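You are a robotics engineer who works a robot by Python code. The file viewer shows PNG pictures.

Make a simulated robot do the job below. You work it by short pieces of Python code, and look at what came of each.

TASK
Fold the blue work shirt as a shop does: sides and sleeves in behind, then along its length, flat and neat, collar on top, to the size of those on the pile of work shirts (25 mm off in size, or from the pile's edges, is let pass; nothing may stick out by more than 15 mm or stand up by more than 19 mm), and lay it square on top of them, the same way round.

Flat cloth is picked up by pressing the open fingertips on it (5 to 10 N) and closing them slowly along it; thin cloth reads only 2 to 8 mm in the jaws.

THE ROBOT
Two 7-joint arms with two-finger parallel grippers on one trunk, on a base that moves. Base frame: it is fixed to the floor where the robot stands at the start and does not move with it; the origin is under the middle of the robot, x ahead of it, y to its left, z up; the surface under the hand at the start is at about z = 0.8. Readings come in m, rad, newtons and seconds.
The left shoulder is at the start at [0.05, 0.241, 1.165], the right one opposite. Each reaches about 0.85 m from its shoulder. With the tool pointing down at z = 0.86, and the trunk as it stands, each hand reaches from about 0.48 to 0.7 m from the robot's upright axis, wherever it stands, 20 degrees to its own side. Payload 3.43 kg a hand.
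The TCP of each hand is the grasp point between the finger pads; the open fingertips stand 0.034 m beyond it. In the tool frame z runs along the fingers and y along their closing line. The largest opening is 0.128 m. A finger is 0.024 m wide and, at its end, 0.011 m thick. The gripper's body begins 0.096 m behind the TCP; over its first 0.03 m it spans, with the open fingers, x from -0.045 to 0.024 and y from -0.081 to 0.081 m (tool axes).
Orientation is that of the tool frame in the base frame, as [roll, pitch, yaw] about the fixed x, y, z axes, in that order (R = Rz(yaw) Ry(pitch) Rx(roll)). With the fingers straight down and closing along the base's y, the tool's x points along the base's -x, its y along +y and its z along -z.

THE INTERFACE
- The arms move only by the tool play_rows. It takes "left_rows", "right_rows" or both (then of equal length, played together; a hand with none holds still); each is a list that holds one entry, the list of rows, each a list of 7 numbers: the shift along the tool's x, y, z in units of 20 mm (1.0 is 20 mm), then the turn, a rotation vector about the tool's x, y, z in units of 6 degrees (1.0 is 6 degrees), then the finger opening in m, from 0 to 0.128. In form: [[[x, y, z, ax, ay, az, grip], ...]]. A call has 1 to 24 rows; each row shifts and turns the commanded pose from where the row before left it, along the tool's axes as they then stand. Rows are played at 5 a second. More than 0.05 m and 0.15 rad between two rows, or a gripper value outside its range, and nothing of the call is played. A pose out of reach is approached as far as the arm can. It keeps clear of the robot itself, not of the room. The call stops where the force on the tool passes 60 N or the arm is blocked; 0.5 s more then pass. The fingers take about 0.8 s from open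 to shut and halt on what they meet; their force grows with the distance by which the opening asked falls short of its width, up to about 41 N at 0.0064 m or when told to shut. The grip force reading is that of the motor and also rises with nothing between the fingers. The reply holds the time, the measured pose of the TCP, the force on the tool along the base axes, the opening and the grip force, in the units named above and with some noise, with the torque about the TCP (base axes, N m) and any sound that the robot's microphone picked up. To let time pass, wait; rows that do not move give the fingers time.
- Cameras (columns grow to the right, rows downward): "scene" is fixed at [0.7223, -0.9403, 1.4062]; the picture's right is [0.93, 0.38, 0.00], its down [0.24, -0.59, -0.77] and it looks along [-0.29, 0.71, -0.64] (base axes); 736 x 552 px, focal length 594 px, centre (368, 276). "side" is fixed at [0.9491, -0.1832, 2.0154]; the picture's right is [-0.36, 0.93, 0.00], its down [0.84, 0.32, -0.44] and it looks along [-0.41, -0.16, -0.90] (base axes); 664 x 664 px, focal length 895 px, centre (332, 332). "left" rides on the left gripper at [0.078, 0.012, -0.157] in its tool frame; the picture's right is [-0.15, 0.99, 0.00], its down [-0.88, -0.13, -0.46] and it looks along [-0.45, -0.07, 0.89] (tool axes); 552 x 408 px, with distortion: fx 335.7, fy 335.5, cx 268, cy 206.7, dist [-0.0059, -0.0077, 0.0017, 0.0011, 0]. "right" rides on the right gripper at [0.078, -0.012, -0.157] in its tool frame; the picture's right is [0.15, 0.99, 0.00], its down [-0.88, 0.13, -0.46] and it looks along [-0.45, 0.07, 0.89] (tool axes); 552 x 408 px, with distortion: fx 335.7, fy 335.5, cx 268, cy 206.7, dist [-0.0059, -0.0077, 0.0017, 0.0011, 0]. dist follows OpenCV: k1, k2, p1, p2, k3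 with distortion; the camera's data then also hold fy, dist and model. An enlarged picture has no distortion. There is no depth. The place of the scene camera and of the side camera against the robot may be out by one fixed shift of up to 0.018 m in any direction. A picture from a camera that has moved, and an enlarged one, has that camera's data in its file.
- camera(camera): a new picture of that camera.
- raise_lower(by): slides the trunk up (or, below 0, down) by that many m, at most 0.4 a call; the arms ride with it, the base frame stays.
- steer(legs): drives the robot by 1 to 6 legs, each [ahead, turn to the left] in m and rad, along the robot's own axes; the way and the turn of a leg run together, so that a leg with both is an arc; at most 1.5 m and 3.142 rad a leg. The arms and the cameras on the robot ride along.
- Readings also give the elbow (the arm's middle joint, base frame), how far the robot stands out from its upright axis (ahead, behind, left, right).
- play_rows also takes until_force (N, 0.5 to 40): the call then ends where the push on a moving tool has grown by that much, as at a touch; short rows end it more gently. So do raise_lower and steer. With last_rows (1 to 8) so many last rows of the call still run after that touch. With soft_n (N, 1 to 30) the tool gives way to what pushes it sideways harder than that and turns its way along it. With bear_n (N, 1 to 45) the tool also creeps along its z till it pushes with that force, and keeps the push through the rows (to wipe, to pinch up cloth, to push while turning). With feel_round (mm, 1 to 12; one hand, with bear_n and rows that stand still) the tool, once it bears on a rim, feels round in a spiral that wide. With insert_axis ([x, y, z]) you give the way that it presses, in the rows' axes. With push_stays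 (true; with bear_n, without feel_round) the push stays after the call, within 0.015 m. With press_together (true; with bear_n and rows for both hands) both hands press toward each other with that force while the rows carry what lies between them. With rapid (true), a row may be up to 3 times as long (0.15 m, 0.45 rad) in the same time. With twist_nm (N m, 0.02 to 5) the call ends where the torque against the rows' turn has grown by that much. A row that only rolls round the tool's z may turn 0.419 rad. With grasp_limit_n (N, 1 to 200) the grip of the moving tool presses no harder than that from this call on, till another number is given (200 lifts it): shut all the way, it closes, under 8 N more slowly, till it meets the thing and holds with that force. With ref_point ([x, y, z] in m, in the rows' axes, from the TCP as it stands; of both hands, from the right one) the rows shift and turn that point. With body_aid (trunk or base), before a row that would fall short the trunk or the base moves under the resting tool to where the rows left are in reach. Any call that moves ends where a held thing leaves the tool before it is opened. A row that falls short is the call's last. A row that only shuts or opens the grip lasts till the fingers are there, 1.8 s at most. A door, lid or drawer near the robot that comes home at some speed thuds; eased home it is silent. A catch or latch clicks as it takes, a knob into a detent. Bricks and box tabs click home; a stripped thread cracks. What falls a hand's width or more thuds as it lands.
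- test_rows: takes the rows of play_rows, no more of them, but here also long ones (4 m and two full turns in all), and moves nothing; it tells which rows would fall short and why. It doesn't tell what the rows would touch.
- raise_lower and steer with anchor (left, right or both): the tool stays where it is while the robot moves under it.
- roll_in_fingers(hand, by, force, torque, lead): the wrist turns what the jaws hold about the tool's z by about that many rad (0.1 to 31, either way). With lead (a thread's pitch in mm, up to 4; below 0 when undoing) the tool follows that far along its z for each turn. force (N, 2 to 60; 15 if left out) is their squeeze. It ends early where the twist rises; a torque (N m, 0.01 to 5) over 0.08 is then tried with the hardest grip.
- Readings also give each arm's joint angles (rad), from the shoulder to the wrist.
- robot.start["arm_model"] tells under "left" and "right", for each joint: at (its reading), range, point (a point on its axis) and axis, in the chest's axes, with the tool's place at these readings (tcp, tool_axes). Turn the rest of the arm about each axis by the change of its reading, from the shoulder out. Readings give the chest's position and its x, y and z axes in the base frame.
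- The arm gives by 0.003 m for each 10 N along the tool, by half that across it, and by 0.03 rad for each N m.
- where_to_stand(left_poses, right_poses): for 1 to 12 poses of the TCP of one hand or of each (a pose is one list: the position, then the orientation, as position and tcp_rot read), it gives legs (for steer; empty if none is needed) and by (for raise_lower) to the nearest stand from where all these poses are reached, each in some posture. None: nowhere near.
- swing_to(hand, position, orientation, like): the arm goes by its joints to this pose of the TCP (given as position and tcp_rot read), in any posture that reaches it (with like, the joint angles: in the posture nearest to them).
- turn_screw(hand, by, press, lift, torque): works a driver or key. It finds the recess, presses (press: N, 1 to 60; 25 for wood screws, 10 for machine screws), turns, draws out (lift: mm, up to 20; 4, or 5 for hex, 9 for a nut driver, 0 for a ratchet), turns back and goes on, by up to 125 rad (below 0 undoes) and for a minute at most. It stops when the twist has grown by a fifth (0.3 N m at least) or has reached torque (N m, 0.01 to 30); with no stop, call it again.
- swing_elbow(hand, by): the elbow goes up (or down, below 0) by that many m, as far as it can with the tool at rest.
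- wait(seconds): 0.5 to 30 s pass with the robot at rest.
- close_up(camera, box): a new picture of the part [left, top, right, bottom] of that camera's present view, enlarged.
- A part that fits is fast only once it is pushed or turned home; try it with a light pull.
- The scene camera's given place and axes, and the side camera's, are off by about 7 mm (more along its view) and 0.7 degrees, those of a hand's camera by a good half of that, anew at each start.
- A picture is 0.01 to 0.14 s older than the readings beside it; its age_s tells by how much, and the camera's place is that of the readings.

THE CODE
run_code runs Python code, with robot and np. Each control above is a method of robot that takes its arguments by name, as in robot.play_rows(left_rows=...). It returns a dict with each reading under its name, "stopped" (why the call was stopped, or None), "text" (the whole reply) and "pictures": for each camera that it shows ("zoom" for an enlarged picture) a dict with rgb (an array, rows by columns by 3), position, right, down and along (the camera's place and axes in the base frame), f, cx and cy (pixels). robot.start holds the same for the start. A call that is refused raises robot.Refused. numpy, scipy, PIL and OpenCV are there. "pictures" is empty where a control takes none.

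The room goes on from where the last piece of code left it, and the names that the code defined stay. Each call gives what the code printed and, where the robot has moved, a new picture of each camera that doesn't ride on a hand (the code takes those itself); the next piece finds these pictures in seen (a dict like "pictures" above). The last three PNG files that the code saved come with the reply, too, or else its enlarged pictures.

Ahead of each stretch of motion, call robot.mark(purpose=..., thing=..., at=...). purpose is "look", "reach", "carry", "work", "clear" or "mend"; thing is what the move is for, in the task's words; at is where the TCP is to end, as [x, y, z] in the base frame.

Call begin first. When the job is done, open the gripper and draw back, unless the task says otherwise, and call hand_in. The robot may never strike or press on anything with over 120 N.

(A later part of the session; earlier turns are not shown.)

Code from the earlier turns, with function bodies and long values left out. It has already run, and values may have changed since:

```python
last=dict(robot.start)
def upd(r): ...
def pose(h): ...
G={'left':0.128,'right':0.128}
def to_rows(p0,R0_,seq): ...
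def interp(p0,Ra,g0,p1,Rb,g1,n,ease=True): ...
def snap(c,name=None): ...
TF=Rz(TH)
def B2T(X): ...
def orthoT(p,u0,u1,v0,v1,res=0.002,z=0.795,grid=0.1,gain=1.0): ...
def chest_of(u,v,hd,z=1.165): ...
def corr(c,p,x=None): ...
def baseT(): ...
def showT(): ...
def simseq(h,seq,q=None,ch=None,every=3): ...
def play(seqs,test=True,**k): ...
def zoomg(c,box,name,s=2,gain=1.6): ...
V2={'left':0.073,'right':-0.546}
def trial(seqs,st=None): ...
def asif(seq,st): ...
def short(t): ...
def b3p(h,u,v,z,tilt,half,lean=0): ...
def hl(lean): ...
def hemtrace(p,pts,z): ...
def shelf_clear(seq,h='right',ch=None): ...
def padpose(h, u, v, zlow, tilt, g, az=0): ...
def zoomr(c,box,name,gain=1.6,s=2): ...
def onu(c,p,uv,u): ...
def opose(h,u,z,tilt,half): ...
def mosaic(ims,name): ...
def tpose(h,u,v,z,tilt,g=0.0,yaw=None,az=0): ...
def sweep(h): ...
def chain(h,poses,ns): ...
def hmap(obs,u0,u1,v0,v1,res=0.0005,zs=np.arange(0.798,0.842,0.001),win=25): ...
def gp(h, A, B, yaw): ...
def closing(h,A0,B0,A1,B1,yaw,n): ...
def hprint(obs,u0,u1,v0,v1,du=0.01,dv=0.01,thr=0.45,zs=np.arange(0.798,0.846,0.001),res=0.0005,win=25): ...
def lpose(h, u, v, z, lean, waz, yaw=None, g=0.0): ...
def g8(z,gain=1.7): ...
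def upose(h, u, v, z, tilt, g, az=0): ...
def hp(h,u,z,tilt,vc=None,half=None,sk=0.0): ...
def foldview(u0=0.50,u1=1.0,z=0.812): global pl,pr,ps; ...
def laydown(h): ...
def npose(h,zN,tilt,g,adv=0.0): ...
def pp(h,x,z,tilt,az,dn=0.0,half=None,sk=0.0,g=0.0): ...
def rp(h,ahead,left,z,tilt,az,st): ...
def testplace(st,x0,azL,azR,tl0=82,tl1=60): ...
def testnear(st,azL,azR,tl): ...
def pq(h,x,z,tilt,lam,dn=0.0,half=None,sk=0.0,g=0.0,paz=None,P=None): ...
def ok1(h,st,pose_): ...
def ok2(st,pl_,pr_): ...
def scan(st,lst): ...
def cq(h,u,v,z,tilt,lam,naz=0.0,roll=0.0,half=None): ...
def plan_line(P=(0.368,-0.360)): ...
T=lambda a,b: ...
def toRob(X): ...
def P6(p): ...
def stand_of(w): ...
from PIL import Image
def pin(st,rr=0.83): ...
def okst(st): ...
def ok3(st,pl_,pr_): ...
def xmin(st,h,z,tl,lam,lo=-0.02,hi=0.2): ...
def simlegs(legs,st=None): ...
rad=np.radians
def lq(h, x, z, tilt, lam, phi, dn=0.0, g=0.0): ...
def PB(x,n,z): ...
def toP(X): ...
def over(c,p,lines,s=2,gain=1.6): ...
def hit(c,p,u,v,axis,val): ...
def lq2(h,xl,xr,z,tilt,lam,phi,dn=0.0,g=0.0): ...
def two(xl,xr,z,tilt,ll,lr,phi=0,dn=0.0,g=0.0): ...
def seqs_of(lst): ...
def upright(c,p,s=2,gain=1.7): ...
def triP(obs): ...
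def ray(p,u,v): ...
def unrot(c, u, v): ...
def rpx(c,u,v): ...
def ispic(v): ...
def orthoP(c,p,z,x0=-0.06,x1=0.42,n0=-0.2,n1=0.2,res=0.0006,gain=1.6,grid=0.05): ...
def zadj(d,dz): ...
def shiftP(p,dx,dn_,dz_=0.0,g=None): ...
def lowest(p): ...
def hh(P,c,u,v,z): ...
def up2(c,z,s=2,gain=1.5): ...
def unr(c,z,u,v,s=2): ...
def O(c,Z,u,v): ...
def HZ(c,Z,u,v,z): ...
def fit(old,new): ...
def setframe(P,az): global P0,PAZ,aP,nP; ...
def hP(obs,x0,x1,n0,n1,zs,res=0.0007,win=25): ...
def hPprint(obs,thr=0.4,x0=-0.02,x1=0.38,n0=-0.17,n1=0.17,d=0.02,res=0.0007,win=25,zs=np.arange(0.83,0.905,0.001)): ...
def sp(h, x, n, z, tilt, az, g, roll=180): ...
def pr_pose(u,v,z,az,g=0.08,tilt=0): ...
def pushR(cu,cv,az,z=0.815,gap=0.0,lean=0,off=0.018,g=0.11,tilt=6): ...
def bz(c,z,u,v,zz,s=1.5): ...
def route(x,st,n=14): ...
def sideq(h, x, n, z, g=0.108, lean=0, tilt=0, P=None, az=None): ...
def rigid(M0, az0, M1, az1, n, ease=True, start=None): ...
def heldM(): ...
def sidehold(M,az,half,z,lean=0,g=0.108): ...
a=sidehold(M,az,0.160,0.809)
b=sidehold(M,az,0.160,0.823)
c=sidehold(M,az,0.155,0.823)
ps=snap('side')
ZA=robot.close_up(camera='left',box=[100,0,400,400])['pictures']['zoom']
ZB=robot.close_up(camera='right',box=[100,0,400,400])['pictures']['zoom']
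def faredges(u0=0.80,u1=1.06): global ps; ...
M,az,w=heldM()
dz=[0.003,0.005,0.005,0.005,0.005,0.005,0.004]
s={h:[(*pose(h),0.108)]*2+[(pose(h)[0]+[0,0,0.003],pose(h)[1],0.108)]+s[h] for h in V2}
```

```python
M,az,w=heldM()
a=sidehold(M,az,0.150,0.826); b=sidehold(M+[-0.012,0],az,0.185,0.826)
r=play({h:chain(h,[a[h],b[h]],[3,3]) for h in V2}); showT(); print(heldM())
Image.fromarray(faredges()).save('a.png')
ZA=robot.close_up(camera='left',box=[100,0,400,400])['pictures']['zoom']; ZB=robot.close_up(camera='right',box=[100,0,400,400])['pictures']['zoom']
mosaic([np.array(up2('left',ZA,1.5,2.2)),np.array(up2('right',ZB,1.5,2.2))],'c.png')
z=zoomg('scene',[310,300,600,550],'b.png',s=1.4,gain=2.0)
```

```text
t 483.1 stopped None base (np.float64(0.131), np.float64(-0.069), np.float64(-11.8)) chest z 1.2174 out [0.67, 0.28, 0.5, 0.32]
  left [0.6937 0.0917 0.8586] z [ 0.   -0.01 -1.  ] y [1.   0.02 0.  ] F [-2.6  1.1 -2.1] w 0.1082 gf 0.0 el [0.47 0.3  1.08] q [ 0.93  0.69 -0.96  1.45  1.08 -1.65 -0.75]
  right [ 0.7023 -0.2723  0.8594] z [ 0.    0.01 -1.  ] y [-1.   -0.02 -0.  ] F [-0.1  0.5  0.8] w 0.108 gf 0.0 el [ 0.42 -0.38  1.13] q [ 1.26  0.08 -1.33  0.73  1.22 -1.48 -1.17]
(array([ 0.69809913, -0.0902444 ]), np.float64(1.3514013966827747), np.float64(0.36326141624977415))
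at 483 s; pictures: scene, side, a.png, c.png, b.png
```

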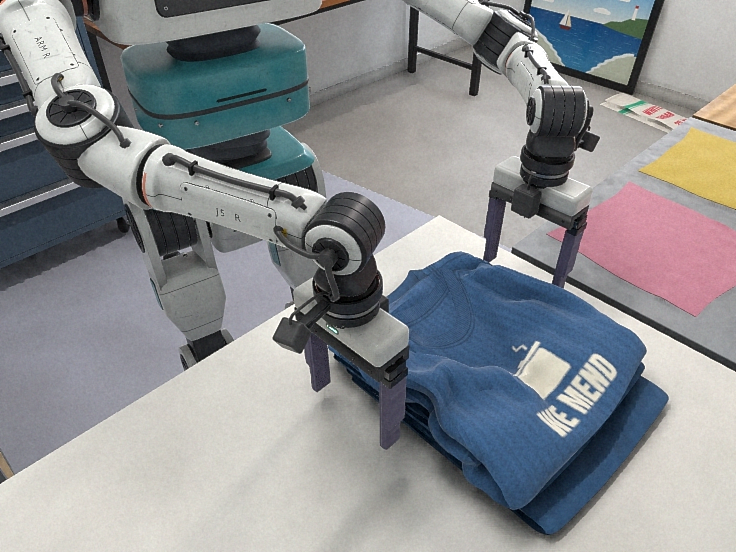

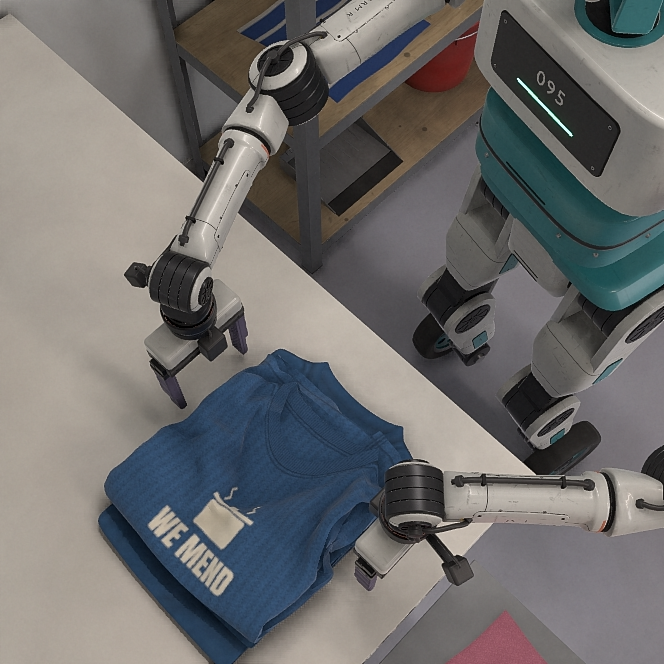

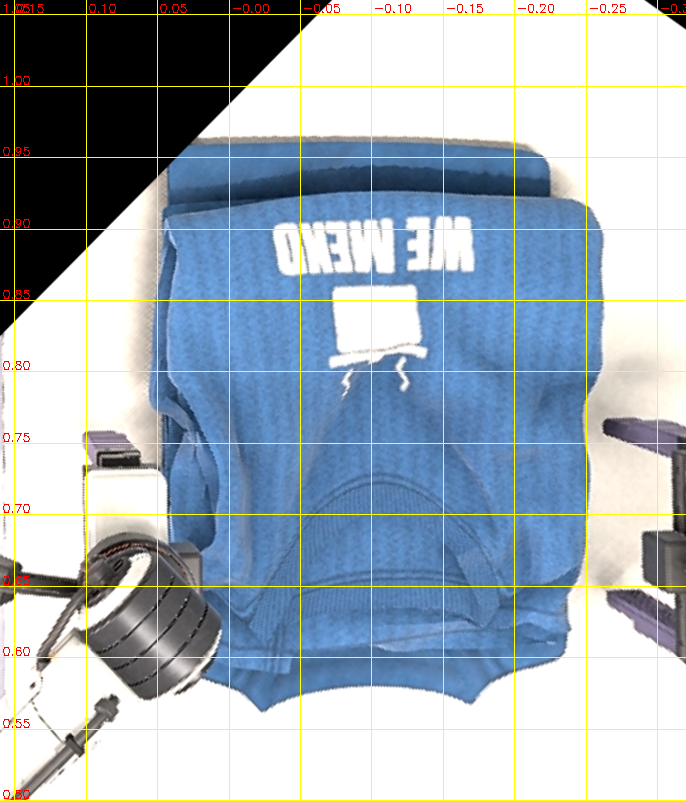

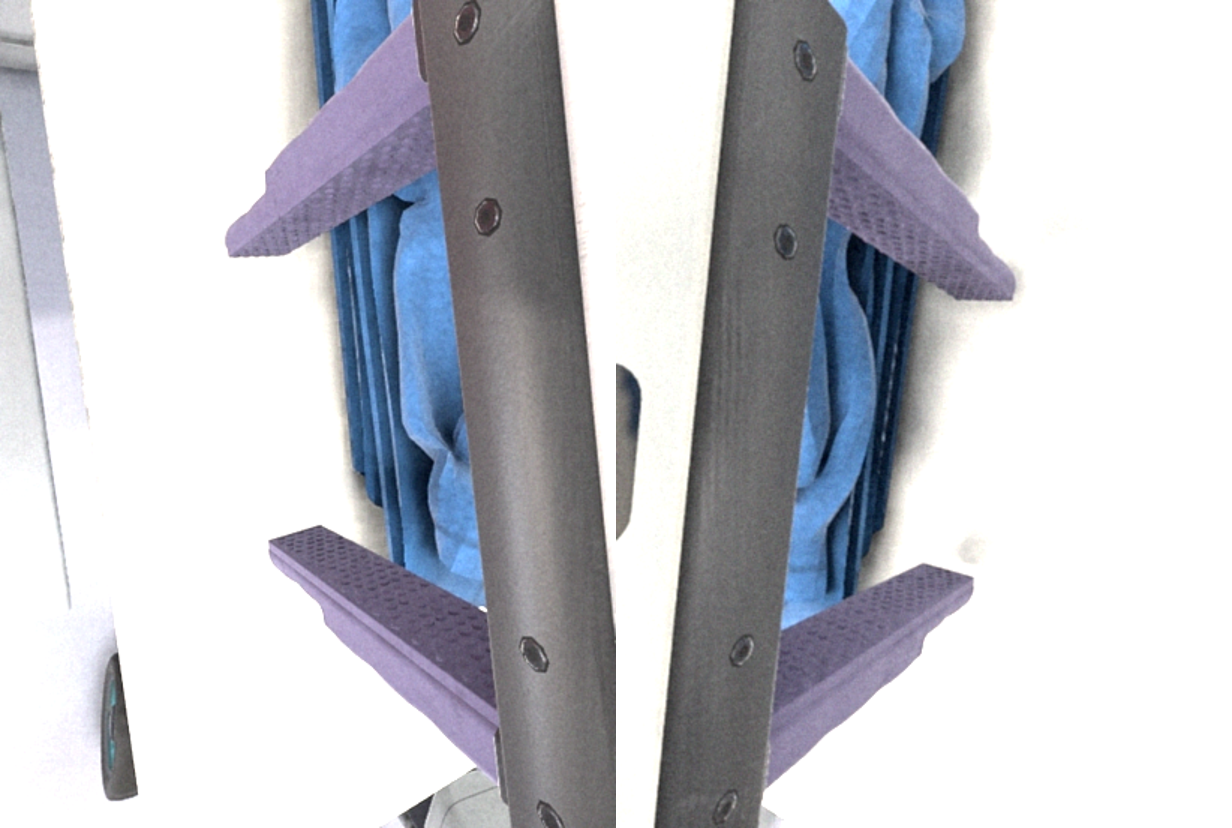

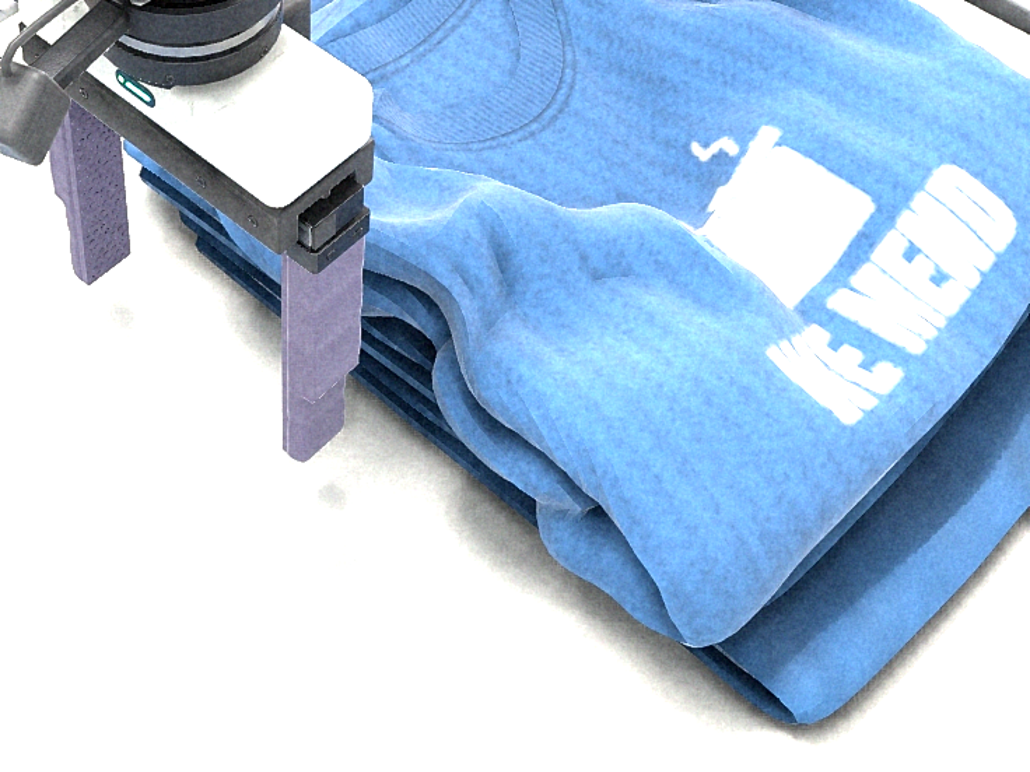

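```python
Mq=np.array([0.712,-0.0935])
a=sidehold(Mq,0.5,0.168,0.8065,13); b=sidehold(Mq,0.5,0.139,0.8065,13)
seqs={h:chain(h,[a[h],b[h]],[4,4]) for h in V2}
r=play(seqs); showT(); print(heldM())
e=sidehold(Mq+[-0.088,0],0.3,0.139,0.8065,13)
r=play({h:interp(*b[h],*e[h],9) for h in V2}); showT(); print(heldM())
ps=snap('side'); Image.fromarray(orthoT(corr('side',ps),0.42,0.95,-0.32,0.16,0.0006,0.826,0.05,2.0)).save('a.png')
```

```text
t 485.0 stopped None base (np.float64(0.131), np.float64(-0.069), np.float64(-11.8)) chest z 1.2175 out [0.68, 0.28, 0.49, 0.3]
  left [0.712  0.0661 0.8405] z [-0.   -0.19 -0.98] y [ 1.  0. -0.] F [-3.6 23.7  5.6] w 0.1082 gf 0.0 el [0.47 0.29 1.06] q [ 0.89  0.65 -0.9   1.32  1.16 -1.51 -0.89]
  right [ 0.7136 -0.2525  0.8391] z [-0.01  0.19 -0.98] y [-1.   -0.02  0.  ] F [ -0.6 -19.4   2.6] w 0.108 gf 0.1 el [ 0.42 -0.35  1.12] q [ 1.24 -0.01 -1.22  0.48  1.3  -1.39 -1.36]
(array([ 0.71264672, -0.09327882]), np.float64(0.2695385897895477), np.float64(0.30558094556617216))
t 487.2 stopped None base (np.float64(0.131), np.float64(-0.069), np.float64(-11.8)) chest z 1.2173 out [0.59, 0.28, 0.52, 0.4]
  left [0.624  0.0432 0.8384] z [ 0.   -0.26 -0.97] y [ 1.    0.04 -0.01] F [ 2.1  8.7 -2.9] w 0.1084 gf 1.1 el [0.43 0.33 1.05] q [ 0.7   0.78 -0.86  1.74  1.16 -1.46 -0.63]
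  right [ 0.624  -0.23    0.8385] z [ 0.01  0.25 -0.97] y [-1.    0.   -0.01] F [-2.  -6.9 -2. ] w 0.1082 gf 0.3 el [ 0.37 -0.46  1.08] q [ 1.07  0.35 -1.25  1.28  1.29 -1.4  -0.94]
(array([ 0.62416517, -0.09346221]), np.float64(0.045742085961691714), np.float64(0.25589011417134855))
at 487 s; pictures: scene, side, a.png
```

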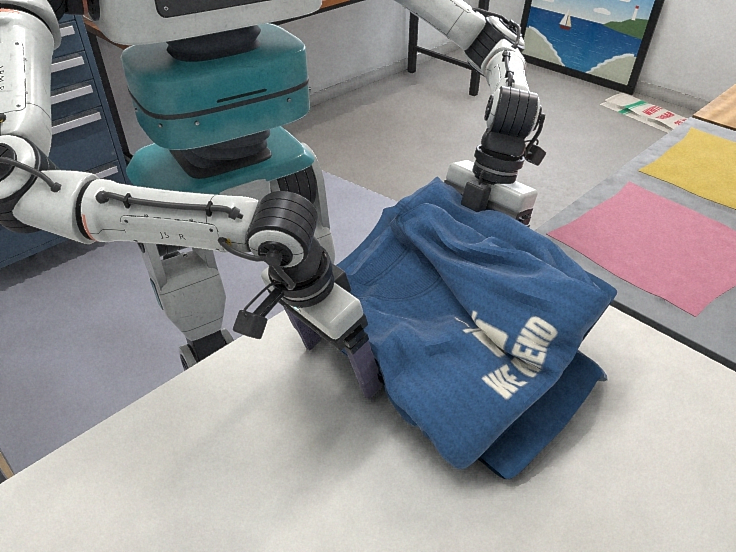

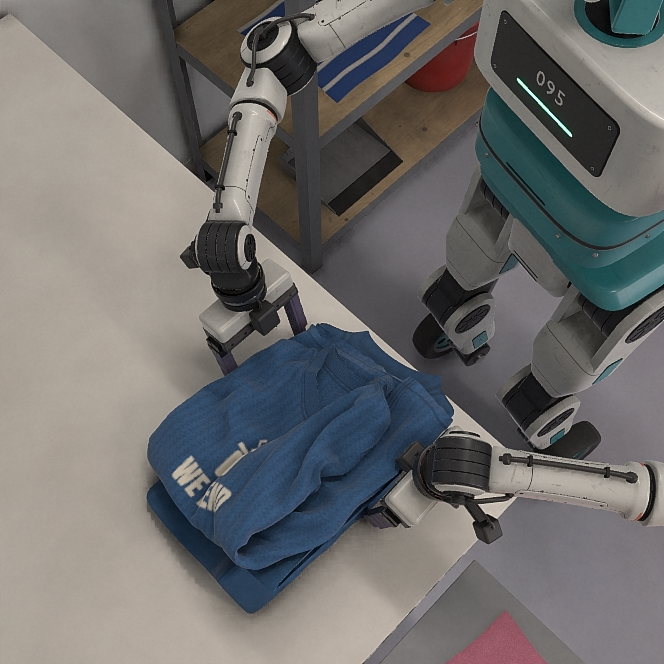

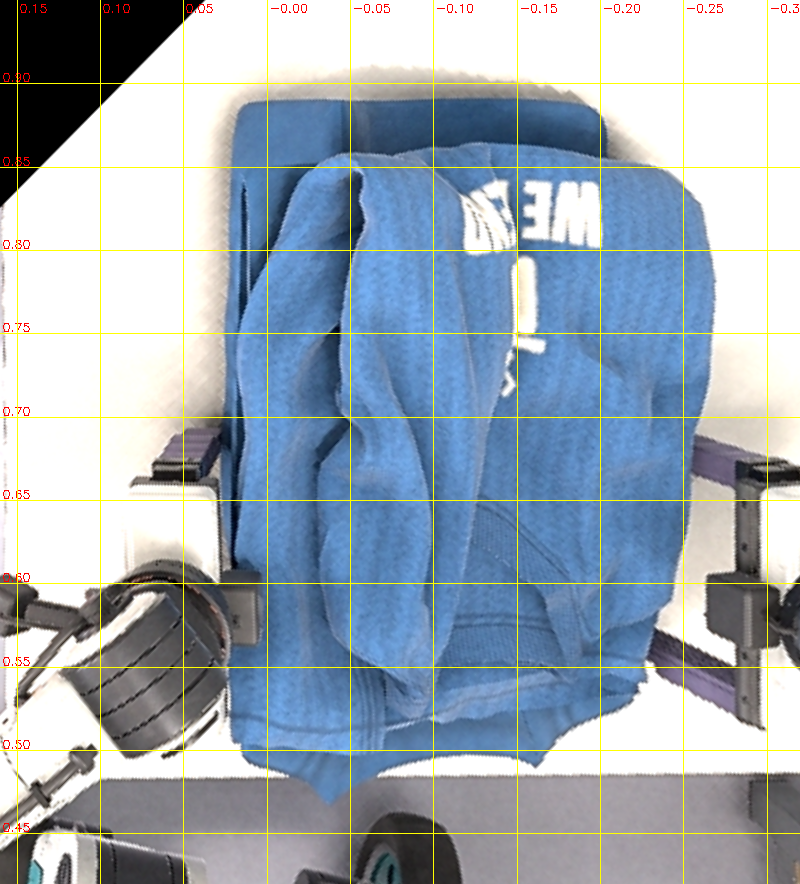

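```python
seqs={}
for h in V2:
    p,R=pose(h); sg=1 if h=='left' else -1
    seqs[h]=interp(p,R,0.108,p+TF@np.array([0,sg*0.060,0.004]),R,0.108,12)
r=play(seqs); showT(); print(heldM())
ps=snap('side'); Image.fromarray(orthoT(corr('side',ps),0.42,0.95,-0.32,0.16,0.0006,0.826,0.05,2.0)).save('a.png')
z=zoomg('scene',[310,190,660,510],'b.png',s=1.4,gain=1.9)
```

```text
t 494.1 stopped None base (np.float64(0.131), np.float64(-0.069), np.float64(-11.8)) chest z 1.2173 out [0.6, 0.28, 0.56, 0.44]
  left [0.6227 0.0994 0.8427] z [ 0.01 -0.26 -0.97] y [1.   0.02 0.  ] F [-0.6 -0.1  0.3] w 0.1082 gf 0.0 el [0.4  0.37 1.07] q [ 0.64  0.94 -0.8   1.77  1.24 -1.42 -0.74]
  right [ 0.6243 -0.2864  0.8435] z [ 0.01  0.26 -0.97] y [-1.    0.01 -0.01] F [ 0.1  0.5 -0.1] w 0.108 gf 0.0 el [ 0.36 -0.49  1.09] q [ 1.07  0.46 -1.21  1.28  1.33 -1.41 -1.05]
(array([ 0.62374581, -0.09351925]), np.float64(0.24527597741845852), np.float64(0.3681822118384903))
at 494 s; pictures: scene, side, a.png, b.png
```

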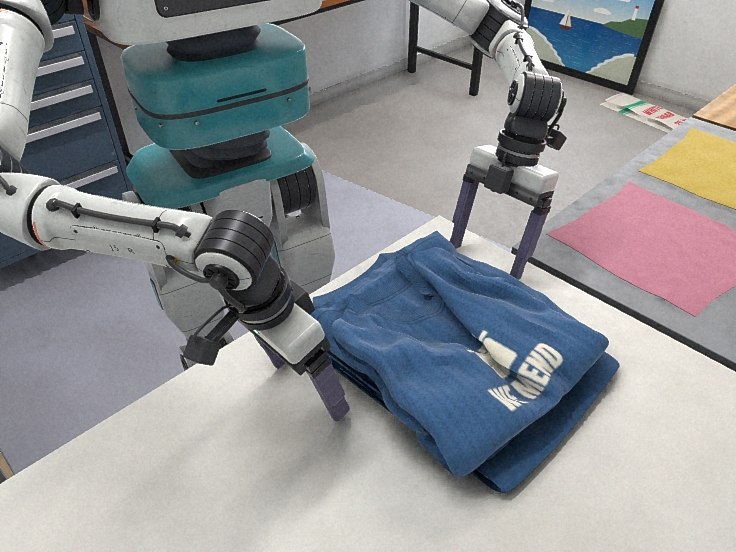

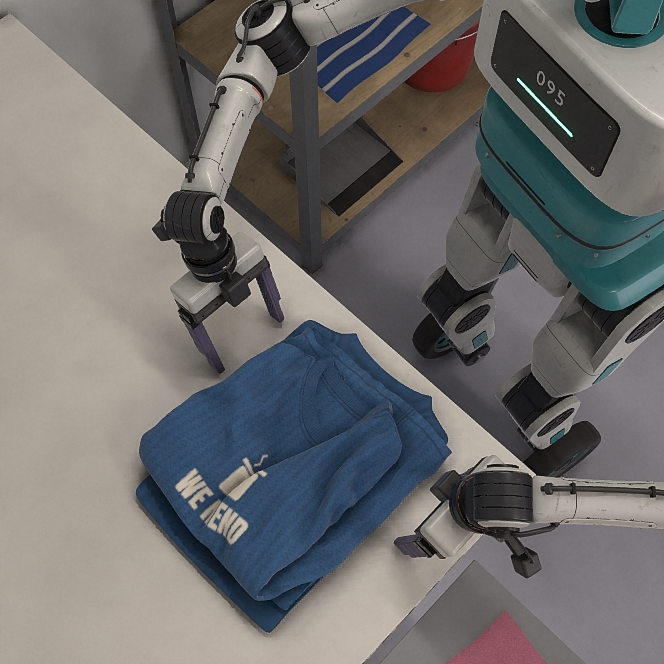

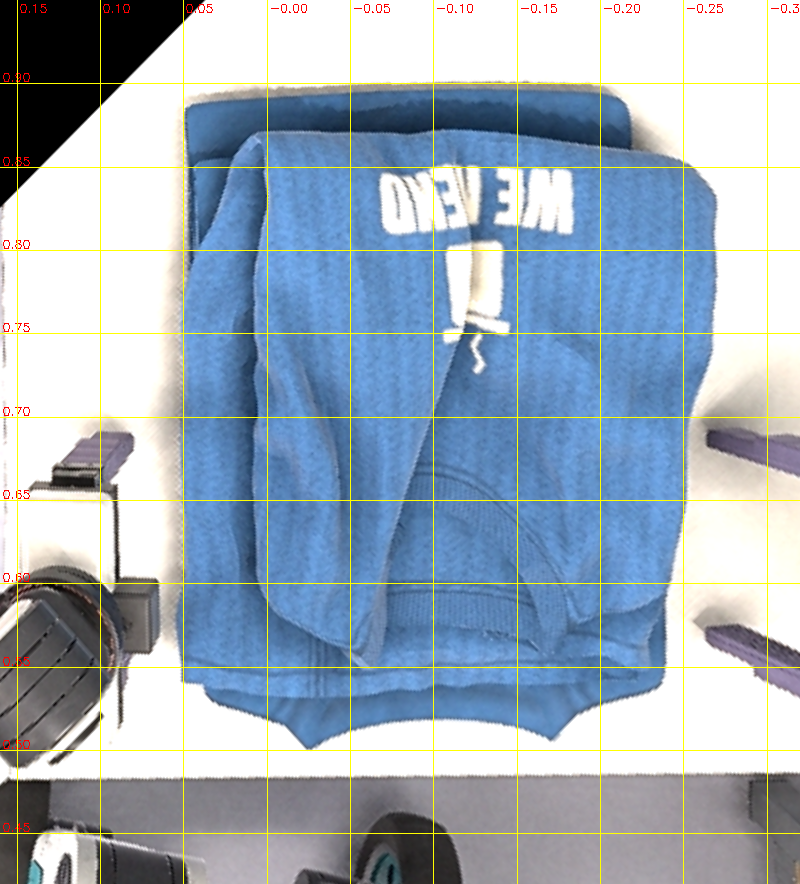

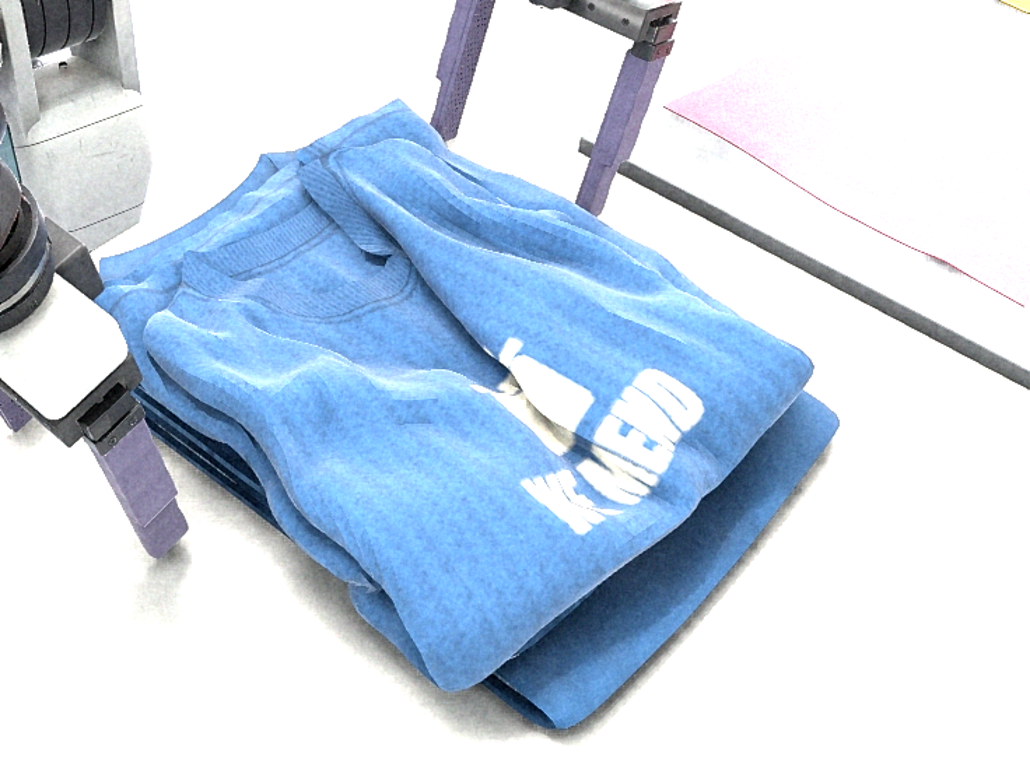

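```python
CMD={}
def play(seqs,test=True,cmd=False,**k):
    kw={h+'_rows':[to_rows(*(CMD[h][:2] if cmd else pose(h)),s)] for h,s in seqs.items()}
    if test:
        t=robot.test_rows(**kw)['text']
        if not t.startswith('every'): print(t); raise Exception('short')
    r=upd(robot.play_rows(**kw,**k))
    for h,s in seqs.items(): G[h]=s[-1][2]; CMD[h]=s[-1]
    return r
Mq=np.array([0.648,-0.093])
a=sidehold(Mq,1.0,0.168,0.8065,13); b=sidehold(Mq,1.0,0.148,0.8065,13); c=sidehold(Mq+[-0.033,0],0,0.148,0.8065,13); d=sidehold(Mq+[-0.033,0],0,0.18,0.812,13)
seqs={h:chain(h,[a[h],b[h],b[h],c[h],c[h],d[h]],[3,3,1,6,1,3]) for h in V2}
r=play(seqs); showT(); print(heldM())
ps=snap('side'); Image.fromarray(orthoT(corr('side',ps),0.42,0.95,-0.32,0.16,0.0006,0.826,0.05,2.0)).save('a.png')
```

```text
t 497.8 stopped None base (np.float64(0.131), np.float64(-0.069), np.float64(-11.8)) chest z 1.2178 out [0.59, 0.28, 0.55, 0.44]
  left [0.6153 0.0941 0.8452] z [ 0.   -0.23 -0.97] y [ 1. -0.  0.] F [-0.5  0.6  0.1] w 0.1082 gf 0.0 el [0.41 0.36 1.07] q [ 0.65  0.92 -0.82  1.8   1.22 -1.46 -0.72]
  right [ 0.615  -0.2809  0.8457] z [ 0.    0.23 -0.97] y [-1. -0. -0.] F [-0.8  1.1  0.4] w 0.108 gf 0.1 el [ 0.36 -0.49  1.09] q [ 1.08  0.47 -1.24  1.33  1.32 -1.43 -1.  ]
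(array([ 0.61523722, -0.09336062]), np.float64(-0.05559484902931899), np.float64(0.35963521746460564))
at 498 s; pictures: scene, side, a.png
```

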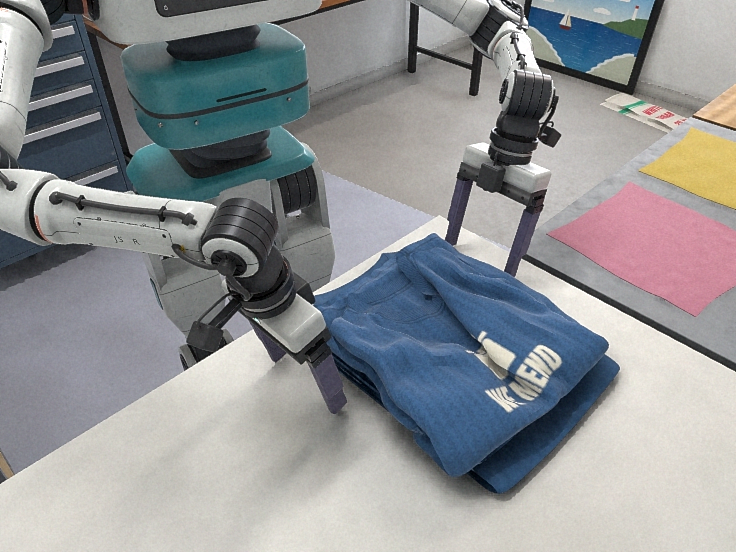

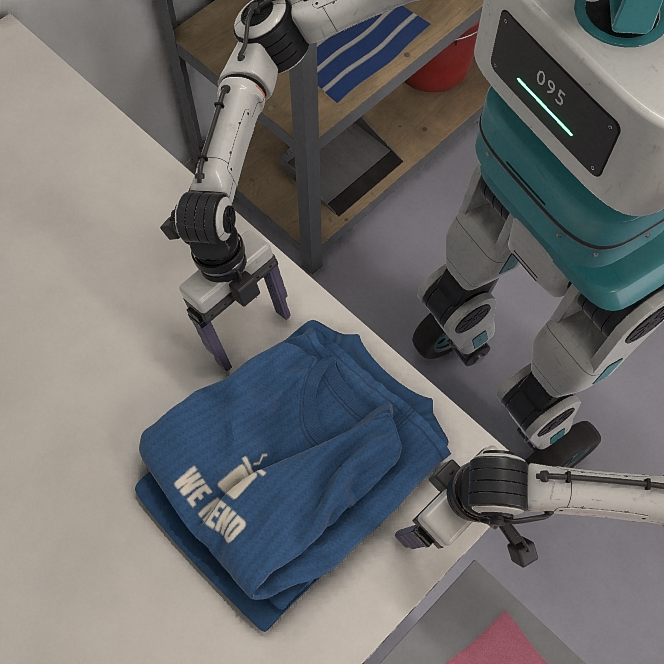

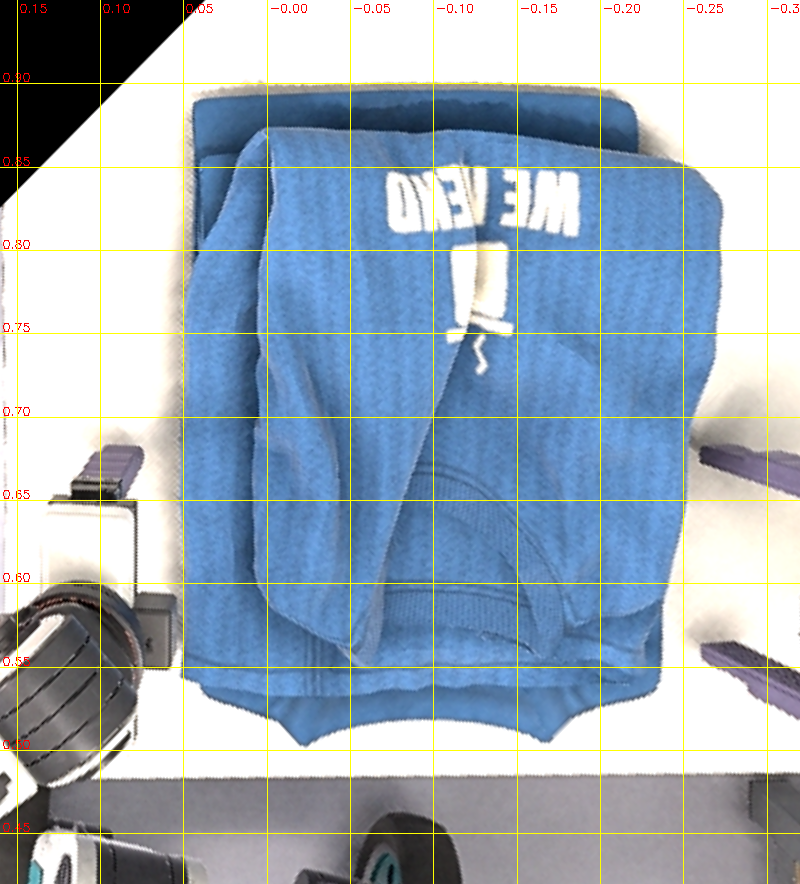

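```python
setframe((0.858,-0.094),0.5)
legs=[[-0.105,rad(11.8)]]; st=simlegs(legs)
hov={'left':padpose('left',0.535,-0.012,0.905,55,0.04),'right':padpose('right',0.535,-0.205,0.905,55,0.04)}
seqs={}
for h in V2:
    e=asif([hov[h]],st)[0]; p,R=pose(h)
    up=(p+[0,0,0.06],R,0.09)
    seqs[h]=chain(h,[up,e],[3,14])
    print(h,B2T(e[0]+0.034*e[1][:,2]).round(3),[B2T(p+0.034*R[:,2]).round(2).tolist() for p,R,g in seqs[h][2::3]])
print(short(trial(seqs)))
for h in V2: simseq(h,seqs[h],every=8)
```

```text
[ 0.027 -0.058  0.   ] table 0.209 post 0.571 shoulder 0.325
left [ 0.649 -0.13   0.974] [[0.62, 0.09, 0.87], [0.62, 0.05, 0.89], [0.63, -0.0, 0.91], [0.64, -0.06, 0.94], [0.65, -0.11, 0.96]]
right [ 0.61  -0.319  0.974] [[0.62, -0.27, 0.87], [0.62, -0.28, 0.89], [0.61, -0.29, 0.91], [0.61, -0.3, 0.94], [0.61, -0.31, 0.96]]
every row is in reach
left 0 [0.615 0.094 0.863] [ 0.67  0.93 -0.81  1.82  1.24 -1.49 -0.7 ] 0.0 el [0.41 0.37 1.07]
left 8 [0.618 0.004 0.942] [ 0.81  0.78 -0.91  2.15  0.83 -1.61 -0.38] 0.0 el [0.44 0.32 1.07]
left 16 [ 0.622 -0.124  0.994] [ 0.95  0.37 -1.31  2.14  0.08 -1.78 -0.23] 0.0 el [0.49 0.2  1.05]
right 0 [ 0.615 -0.281  0.863] [ 1.1   0.48 -1.23  1.36  1.33 -1.46 -0.98] 0.0 el [ 0.36 -0.49  1.1 ]
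right 8 [ 0.602 -0.294  0.942] [ 1.13  0.7  -1.23  1.92  1.   -1.42 -0.56] 0.0 el [ 0.32 -0.54  1.12]
right 16 [ 0.582 -0.313  0.994] [ 1.04  0.77 -1.38  2.32  0.22 -1.57 -0.14] 0.0 el [ 0.29 -0.56  1.1 ]
at 498 s; pictures: scene, side
```

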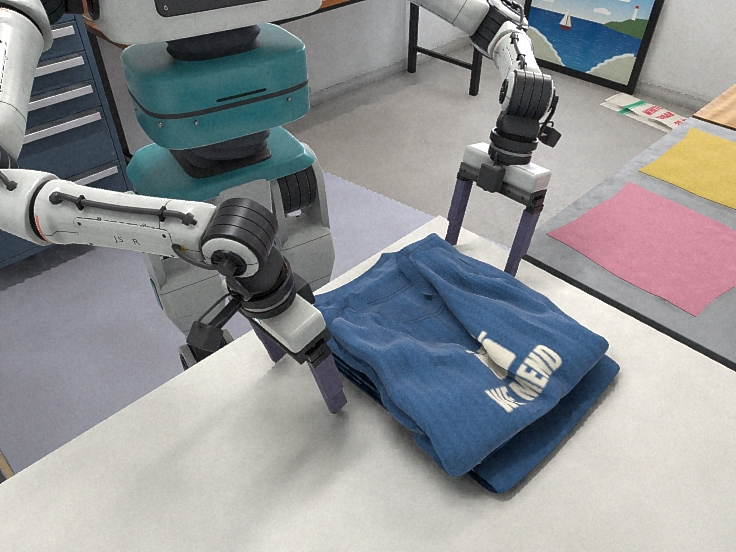

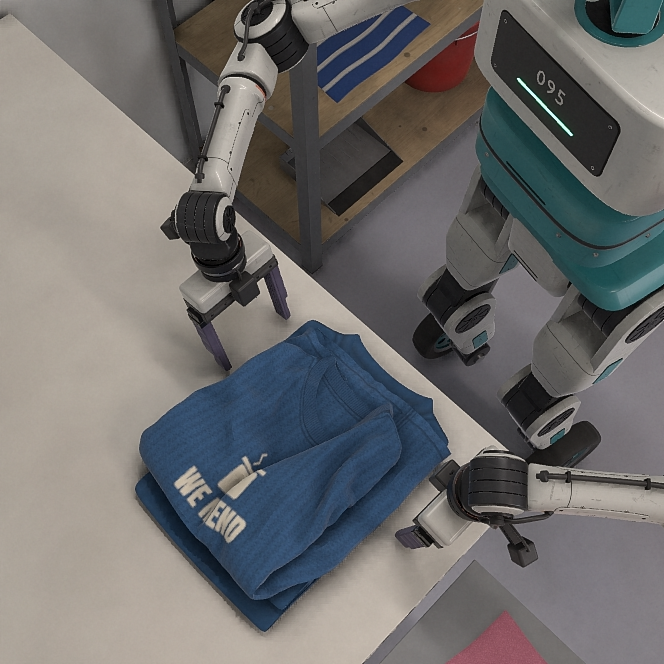

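```python
def asif(seq,st,cz=None):
    z=last['chest position'][2]
    c1,C1=chest_of(*st,z if cz is None else cz); c0,C0=chest_of(*baseT(),z)
    M=C0@C1.T
    return [(c0+M@(p-c1),M@R,g) for p,R,g in seq]
legs=[[-0.10,rad(3.8)]]; st=simlegs(legs)
hov={'left':padpose('left',0.535,-0.012,0.93,55,0.04),'right':padpose('right',0.535,-0.205,0.93,55,0.04)}
seqs={}
for h in V2:
    e=asif([hov[h]],st)[0]; p,R=pose(h)
    up=(p+[0,0,0.095],R,0.09)
    seqs[h]=chain(h,[up,e],[4,12])
robot.mark(purpose='mend',thing='shoulders of the blue work shirt',at=hov['left'][0].tolist())
r=play(seqs); r=upd(robot.steer(legs=legs)); showT()
ZA=robot.close_up(camera='left',box=[60,0,420,300])['pictures']['zoom']; ZB=robot.close_up(camera='right',box=[90,0,450,300])['pictures']['zoom']
mosaic([np.array(up2('left',ZA,1.5,1.9)),np.array(up2('right',ZB,1.5,1.9))],'a.png')
```

```text
[ 0.033 -0.052 -8.   ] table 0.208 post 0.571 shoulder 0.325
t 503.0 stopped None base (np.float64(0.038), np.float64(-0.053), np.float64(-7.7)) chest z 1.2181 out [0.55, 0.28, 0.44, 0.47]
  left [ 0.5218 -0.0119  0.9657] z [ 0.82 -0.   -0.57] y [ 0.57 -0.    0.82] F [-1.1  2.4  1.4] w 0.0392 gf 0.1 el [0.35 0.28 1.04] q [ 0.86  0.5  -1.33  2.22  0.   -1.82 -0.13]
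  right [ 0.5212 -0.2047  0.966 ] z [ 0.82 -0.   -0.57] y [-0.57 -0.   -0.82] F [0.1 0.1 1.4] w 0.04 gf 0.0 el [ 0.25 -0.49  1.08] q [ 1.01  0.63 -1.43  2.19  0.15 -1.46 -0.19]
at 503 s; pictures: scene, side, a.png
```

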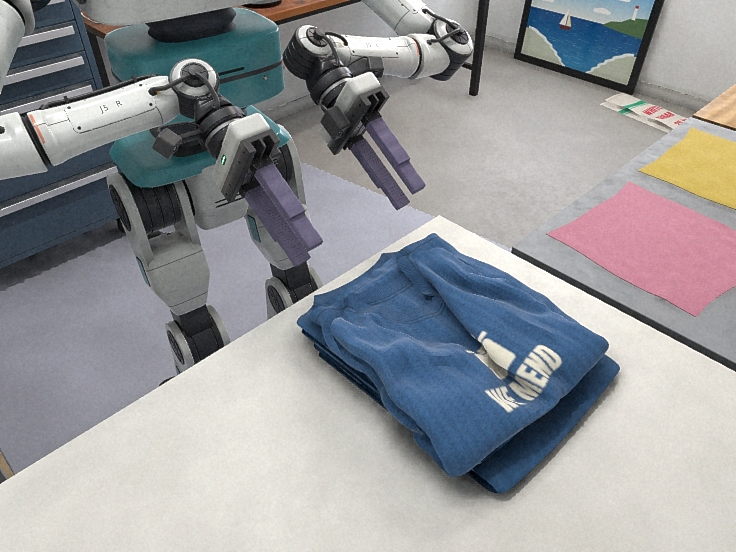

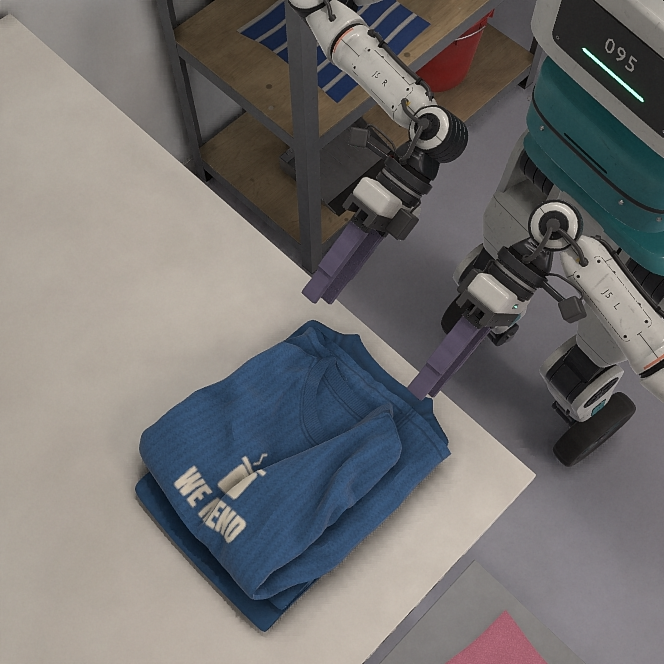

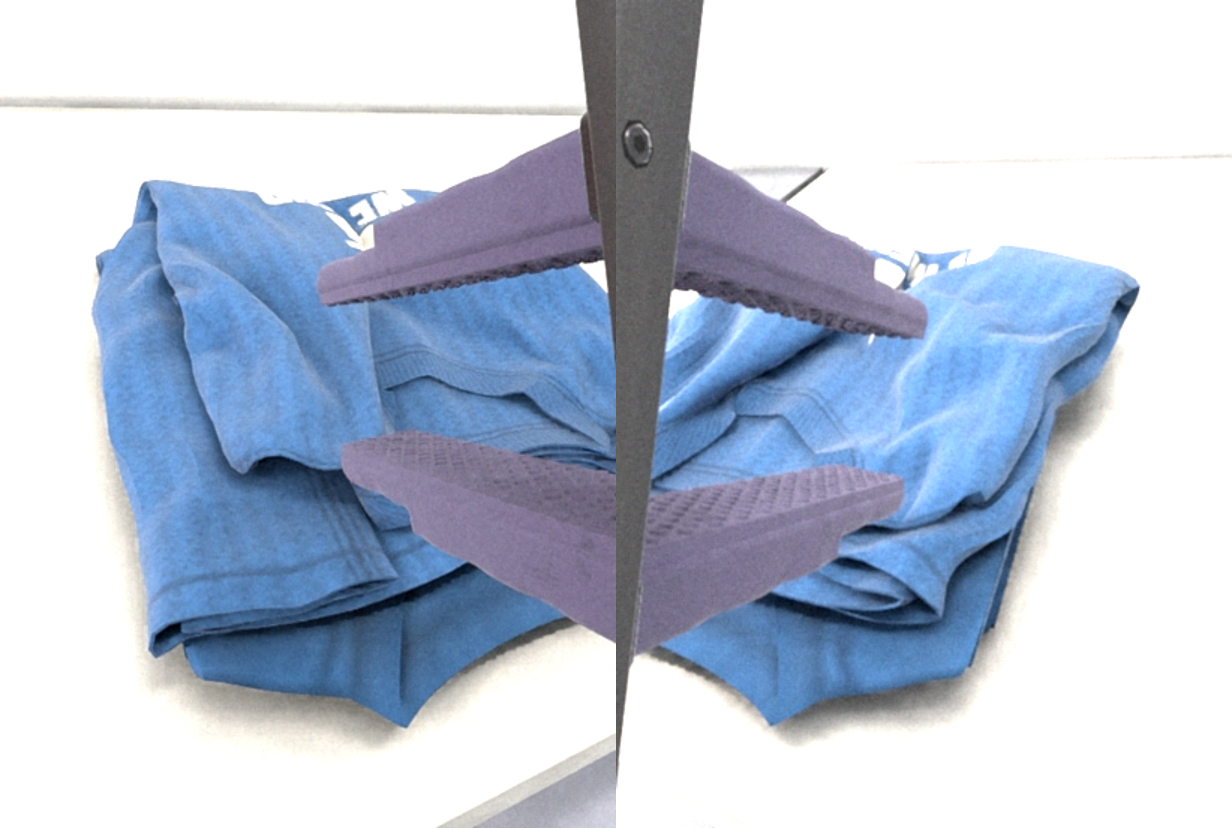

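```python
zs=robot.close_up(camera='side',box=[250,300,470,520])['pictures']['zoom']
zc=robot.close_up(camera='scene',box=[280,220,500,400])['pictures']['zoom']
za=robot.close_up(camera='left',box=[160,30,360,230])['pictures']['zoom']; zb=robot.close_up(camera='right',box=[170,30,370,230])['pictures']['zoom']
mosaic([np.array(up2('left',za,1.6,1.9)),np.array(up2('right',zb,1.6,1.9))],'a.png')
Image.fromarray(g8(zs,1.8)).resize((1328,1328),Image.BICUBIC).save('b.png')
Image.fromarray(g8(zc,1.8)).resize((zc['rgb'].shape[1]*2,zc['rgb'].shape[0]*2),Image.BICUBIC).save('c.png')
print(za['rgb'].shape,zs['rgb'].shape,zc['rgb'].shape)
H,S=hprint([('side',zs),('scene',zc)],0.51,0.66,-0.26,0.07,du=0.01,dv=0.012,zs=np.arange(0.82,0.90,0.001),thr=0.4)
```

```text
(411, 552, 3) (664, 664, 3) (552, 736, 3)
        58   46   34   22   10   -2  -14  -26  -38  -50  -62  -74  -86  -98 -110 -122 -134 -146 -158 -170 -182 -194 -206 -218 -230 -242 -254
0.650   81   32   44   68   20   94   23   76   99   74   64   64   60    .    .   46   46   47   49   37   28   64   68   51   79    .   59
0.640   80   92   92   55   56   96   75   70   79   85   64   71   60   63   23   45   46    .   54   55   79   65   69   37   59   60    .
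0.630   80   92   45   55   57   99   29   39   65   74   64   70   33   46   44   43    .    .   57   58   62   45   69   71   57   41   25
0.620   20   21   25   65   49   37   99   40   66   43   66   63   43   45   43   43    .   58   58   59   59   58   77   70   57   39   22
0.610   78   22   98    .   50   60   72   40   65   45   45   44   44   45   44   45   23   41    .   44   33    .   46   24   32   36   20
0.600   78   23   29   65    .   41   60   67   66   67   46   45   44   45   45   47   48   41   69   51   52   53   59   62   40   21   37
0.590   78   88   38   66    .   71   69   68   66   66   49   49    .   90    .   78   49    .   24   51   52   53   56   64   39   69   40
0.580   87   26   26    .   46   68   68    .   66   65   51   47   49   50   81   53   53   53   54   51   50   51   59   48   50   50   49
0.570   25   26   28   50   58   45    .    .    .   39   52   73   51   51   50   51   51   78   77   50   72    .   59   44   49   21   90
0.560   40   27   52   52   51   35   50   85   74   73   91   49   49   93   95   93   92   92   92    .   53   44   56   42   23   28   67
0.550   41   39   29   31   85   49   49   84   85   88   89   88   45   88   88   88   41   42   42   44   75    .    .    .   33   34    .
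0.540   45    .   29   29    .   40   25   44   44   42   42   42   54   20   66   65   41    .   54   43    .   91    .   32   32   61   77
0.530   54   40   35   34   32   78   23    .   59   39    .   66    .   65    .    .   38   40   22   24   32   25   26   30   31   48   82
0.520   54   55   31   33   67   76   22   90    .   88   21   20   20   20   20   20   20   21    .    .   21   24   28   25   20   65   20
at 503 s; pictures: a.png, b.png, c.png
```

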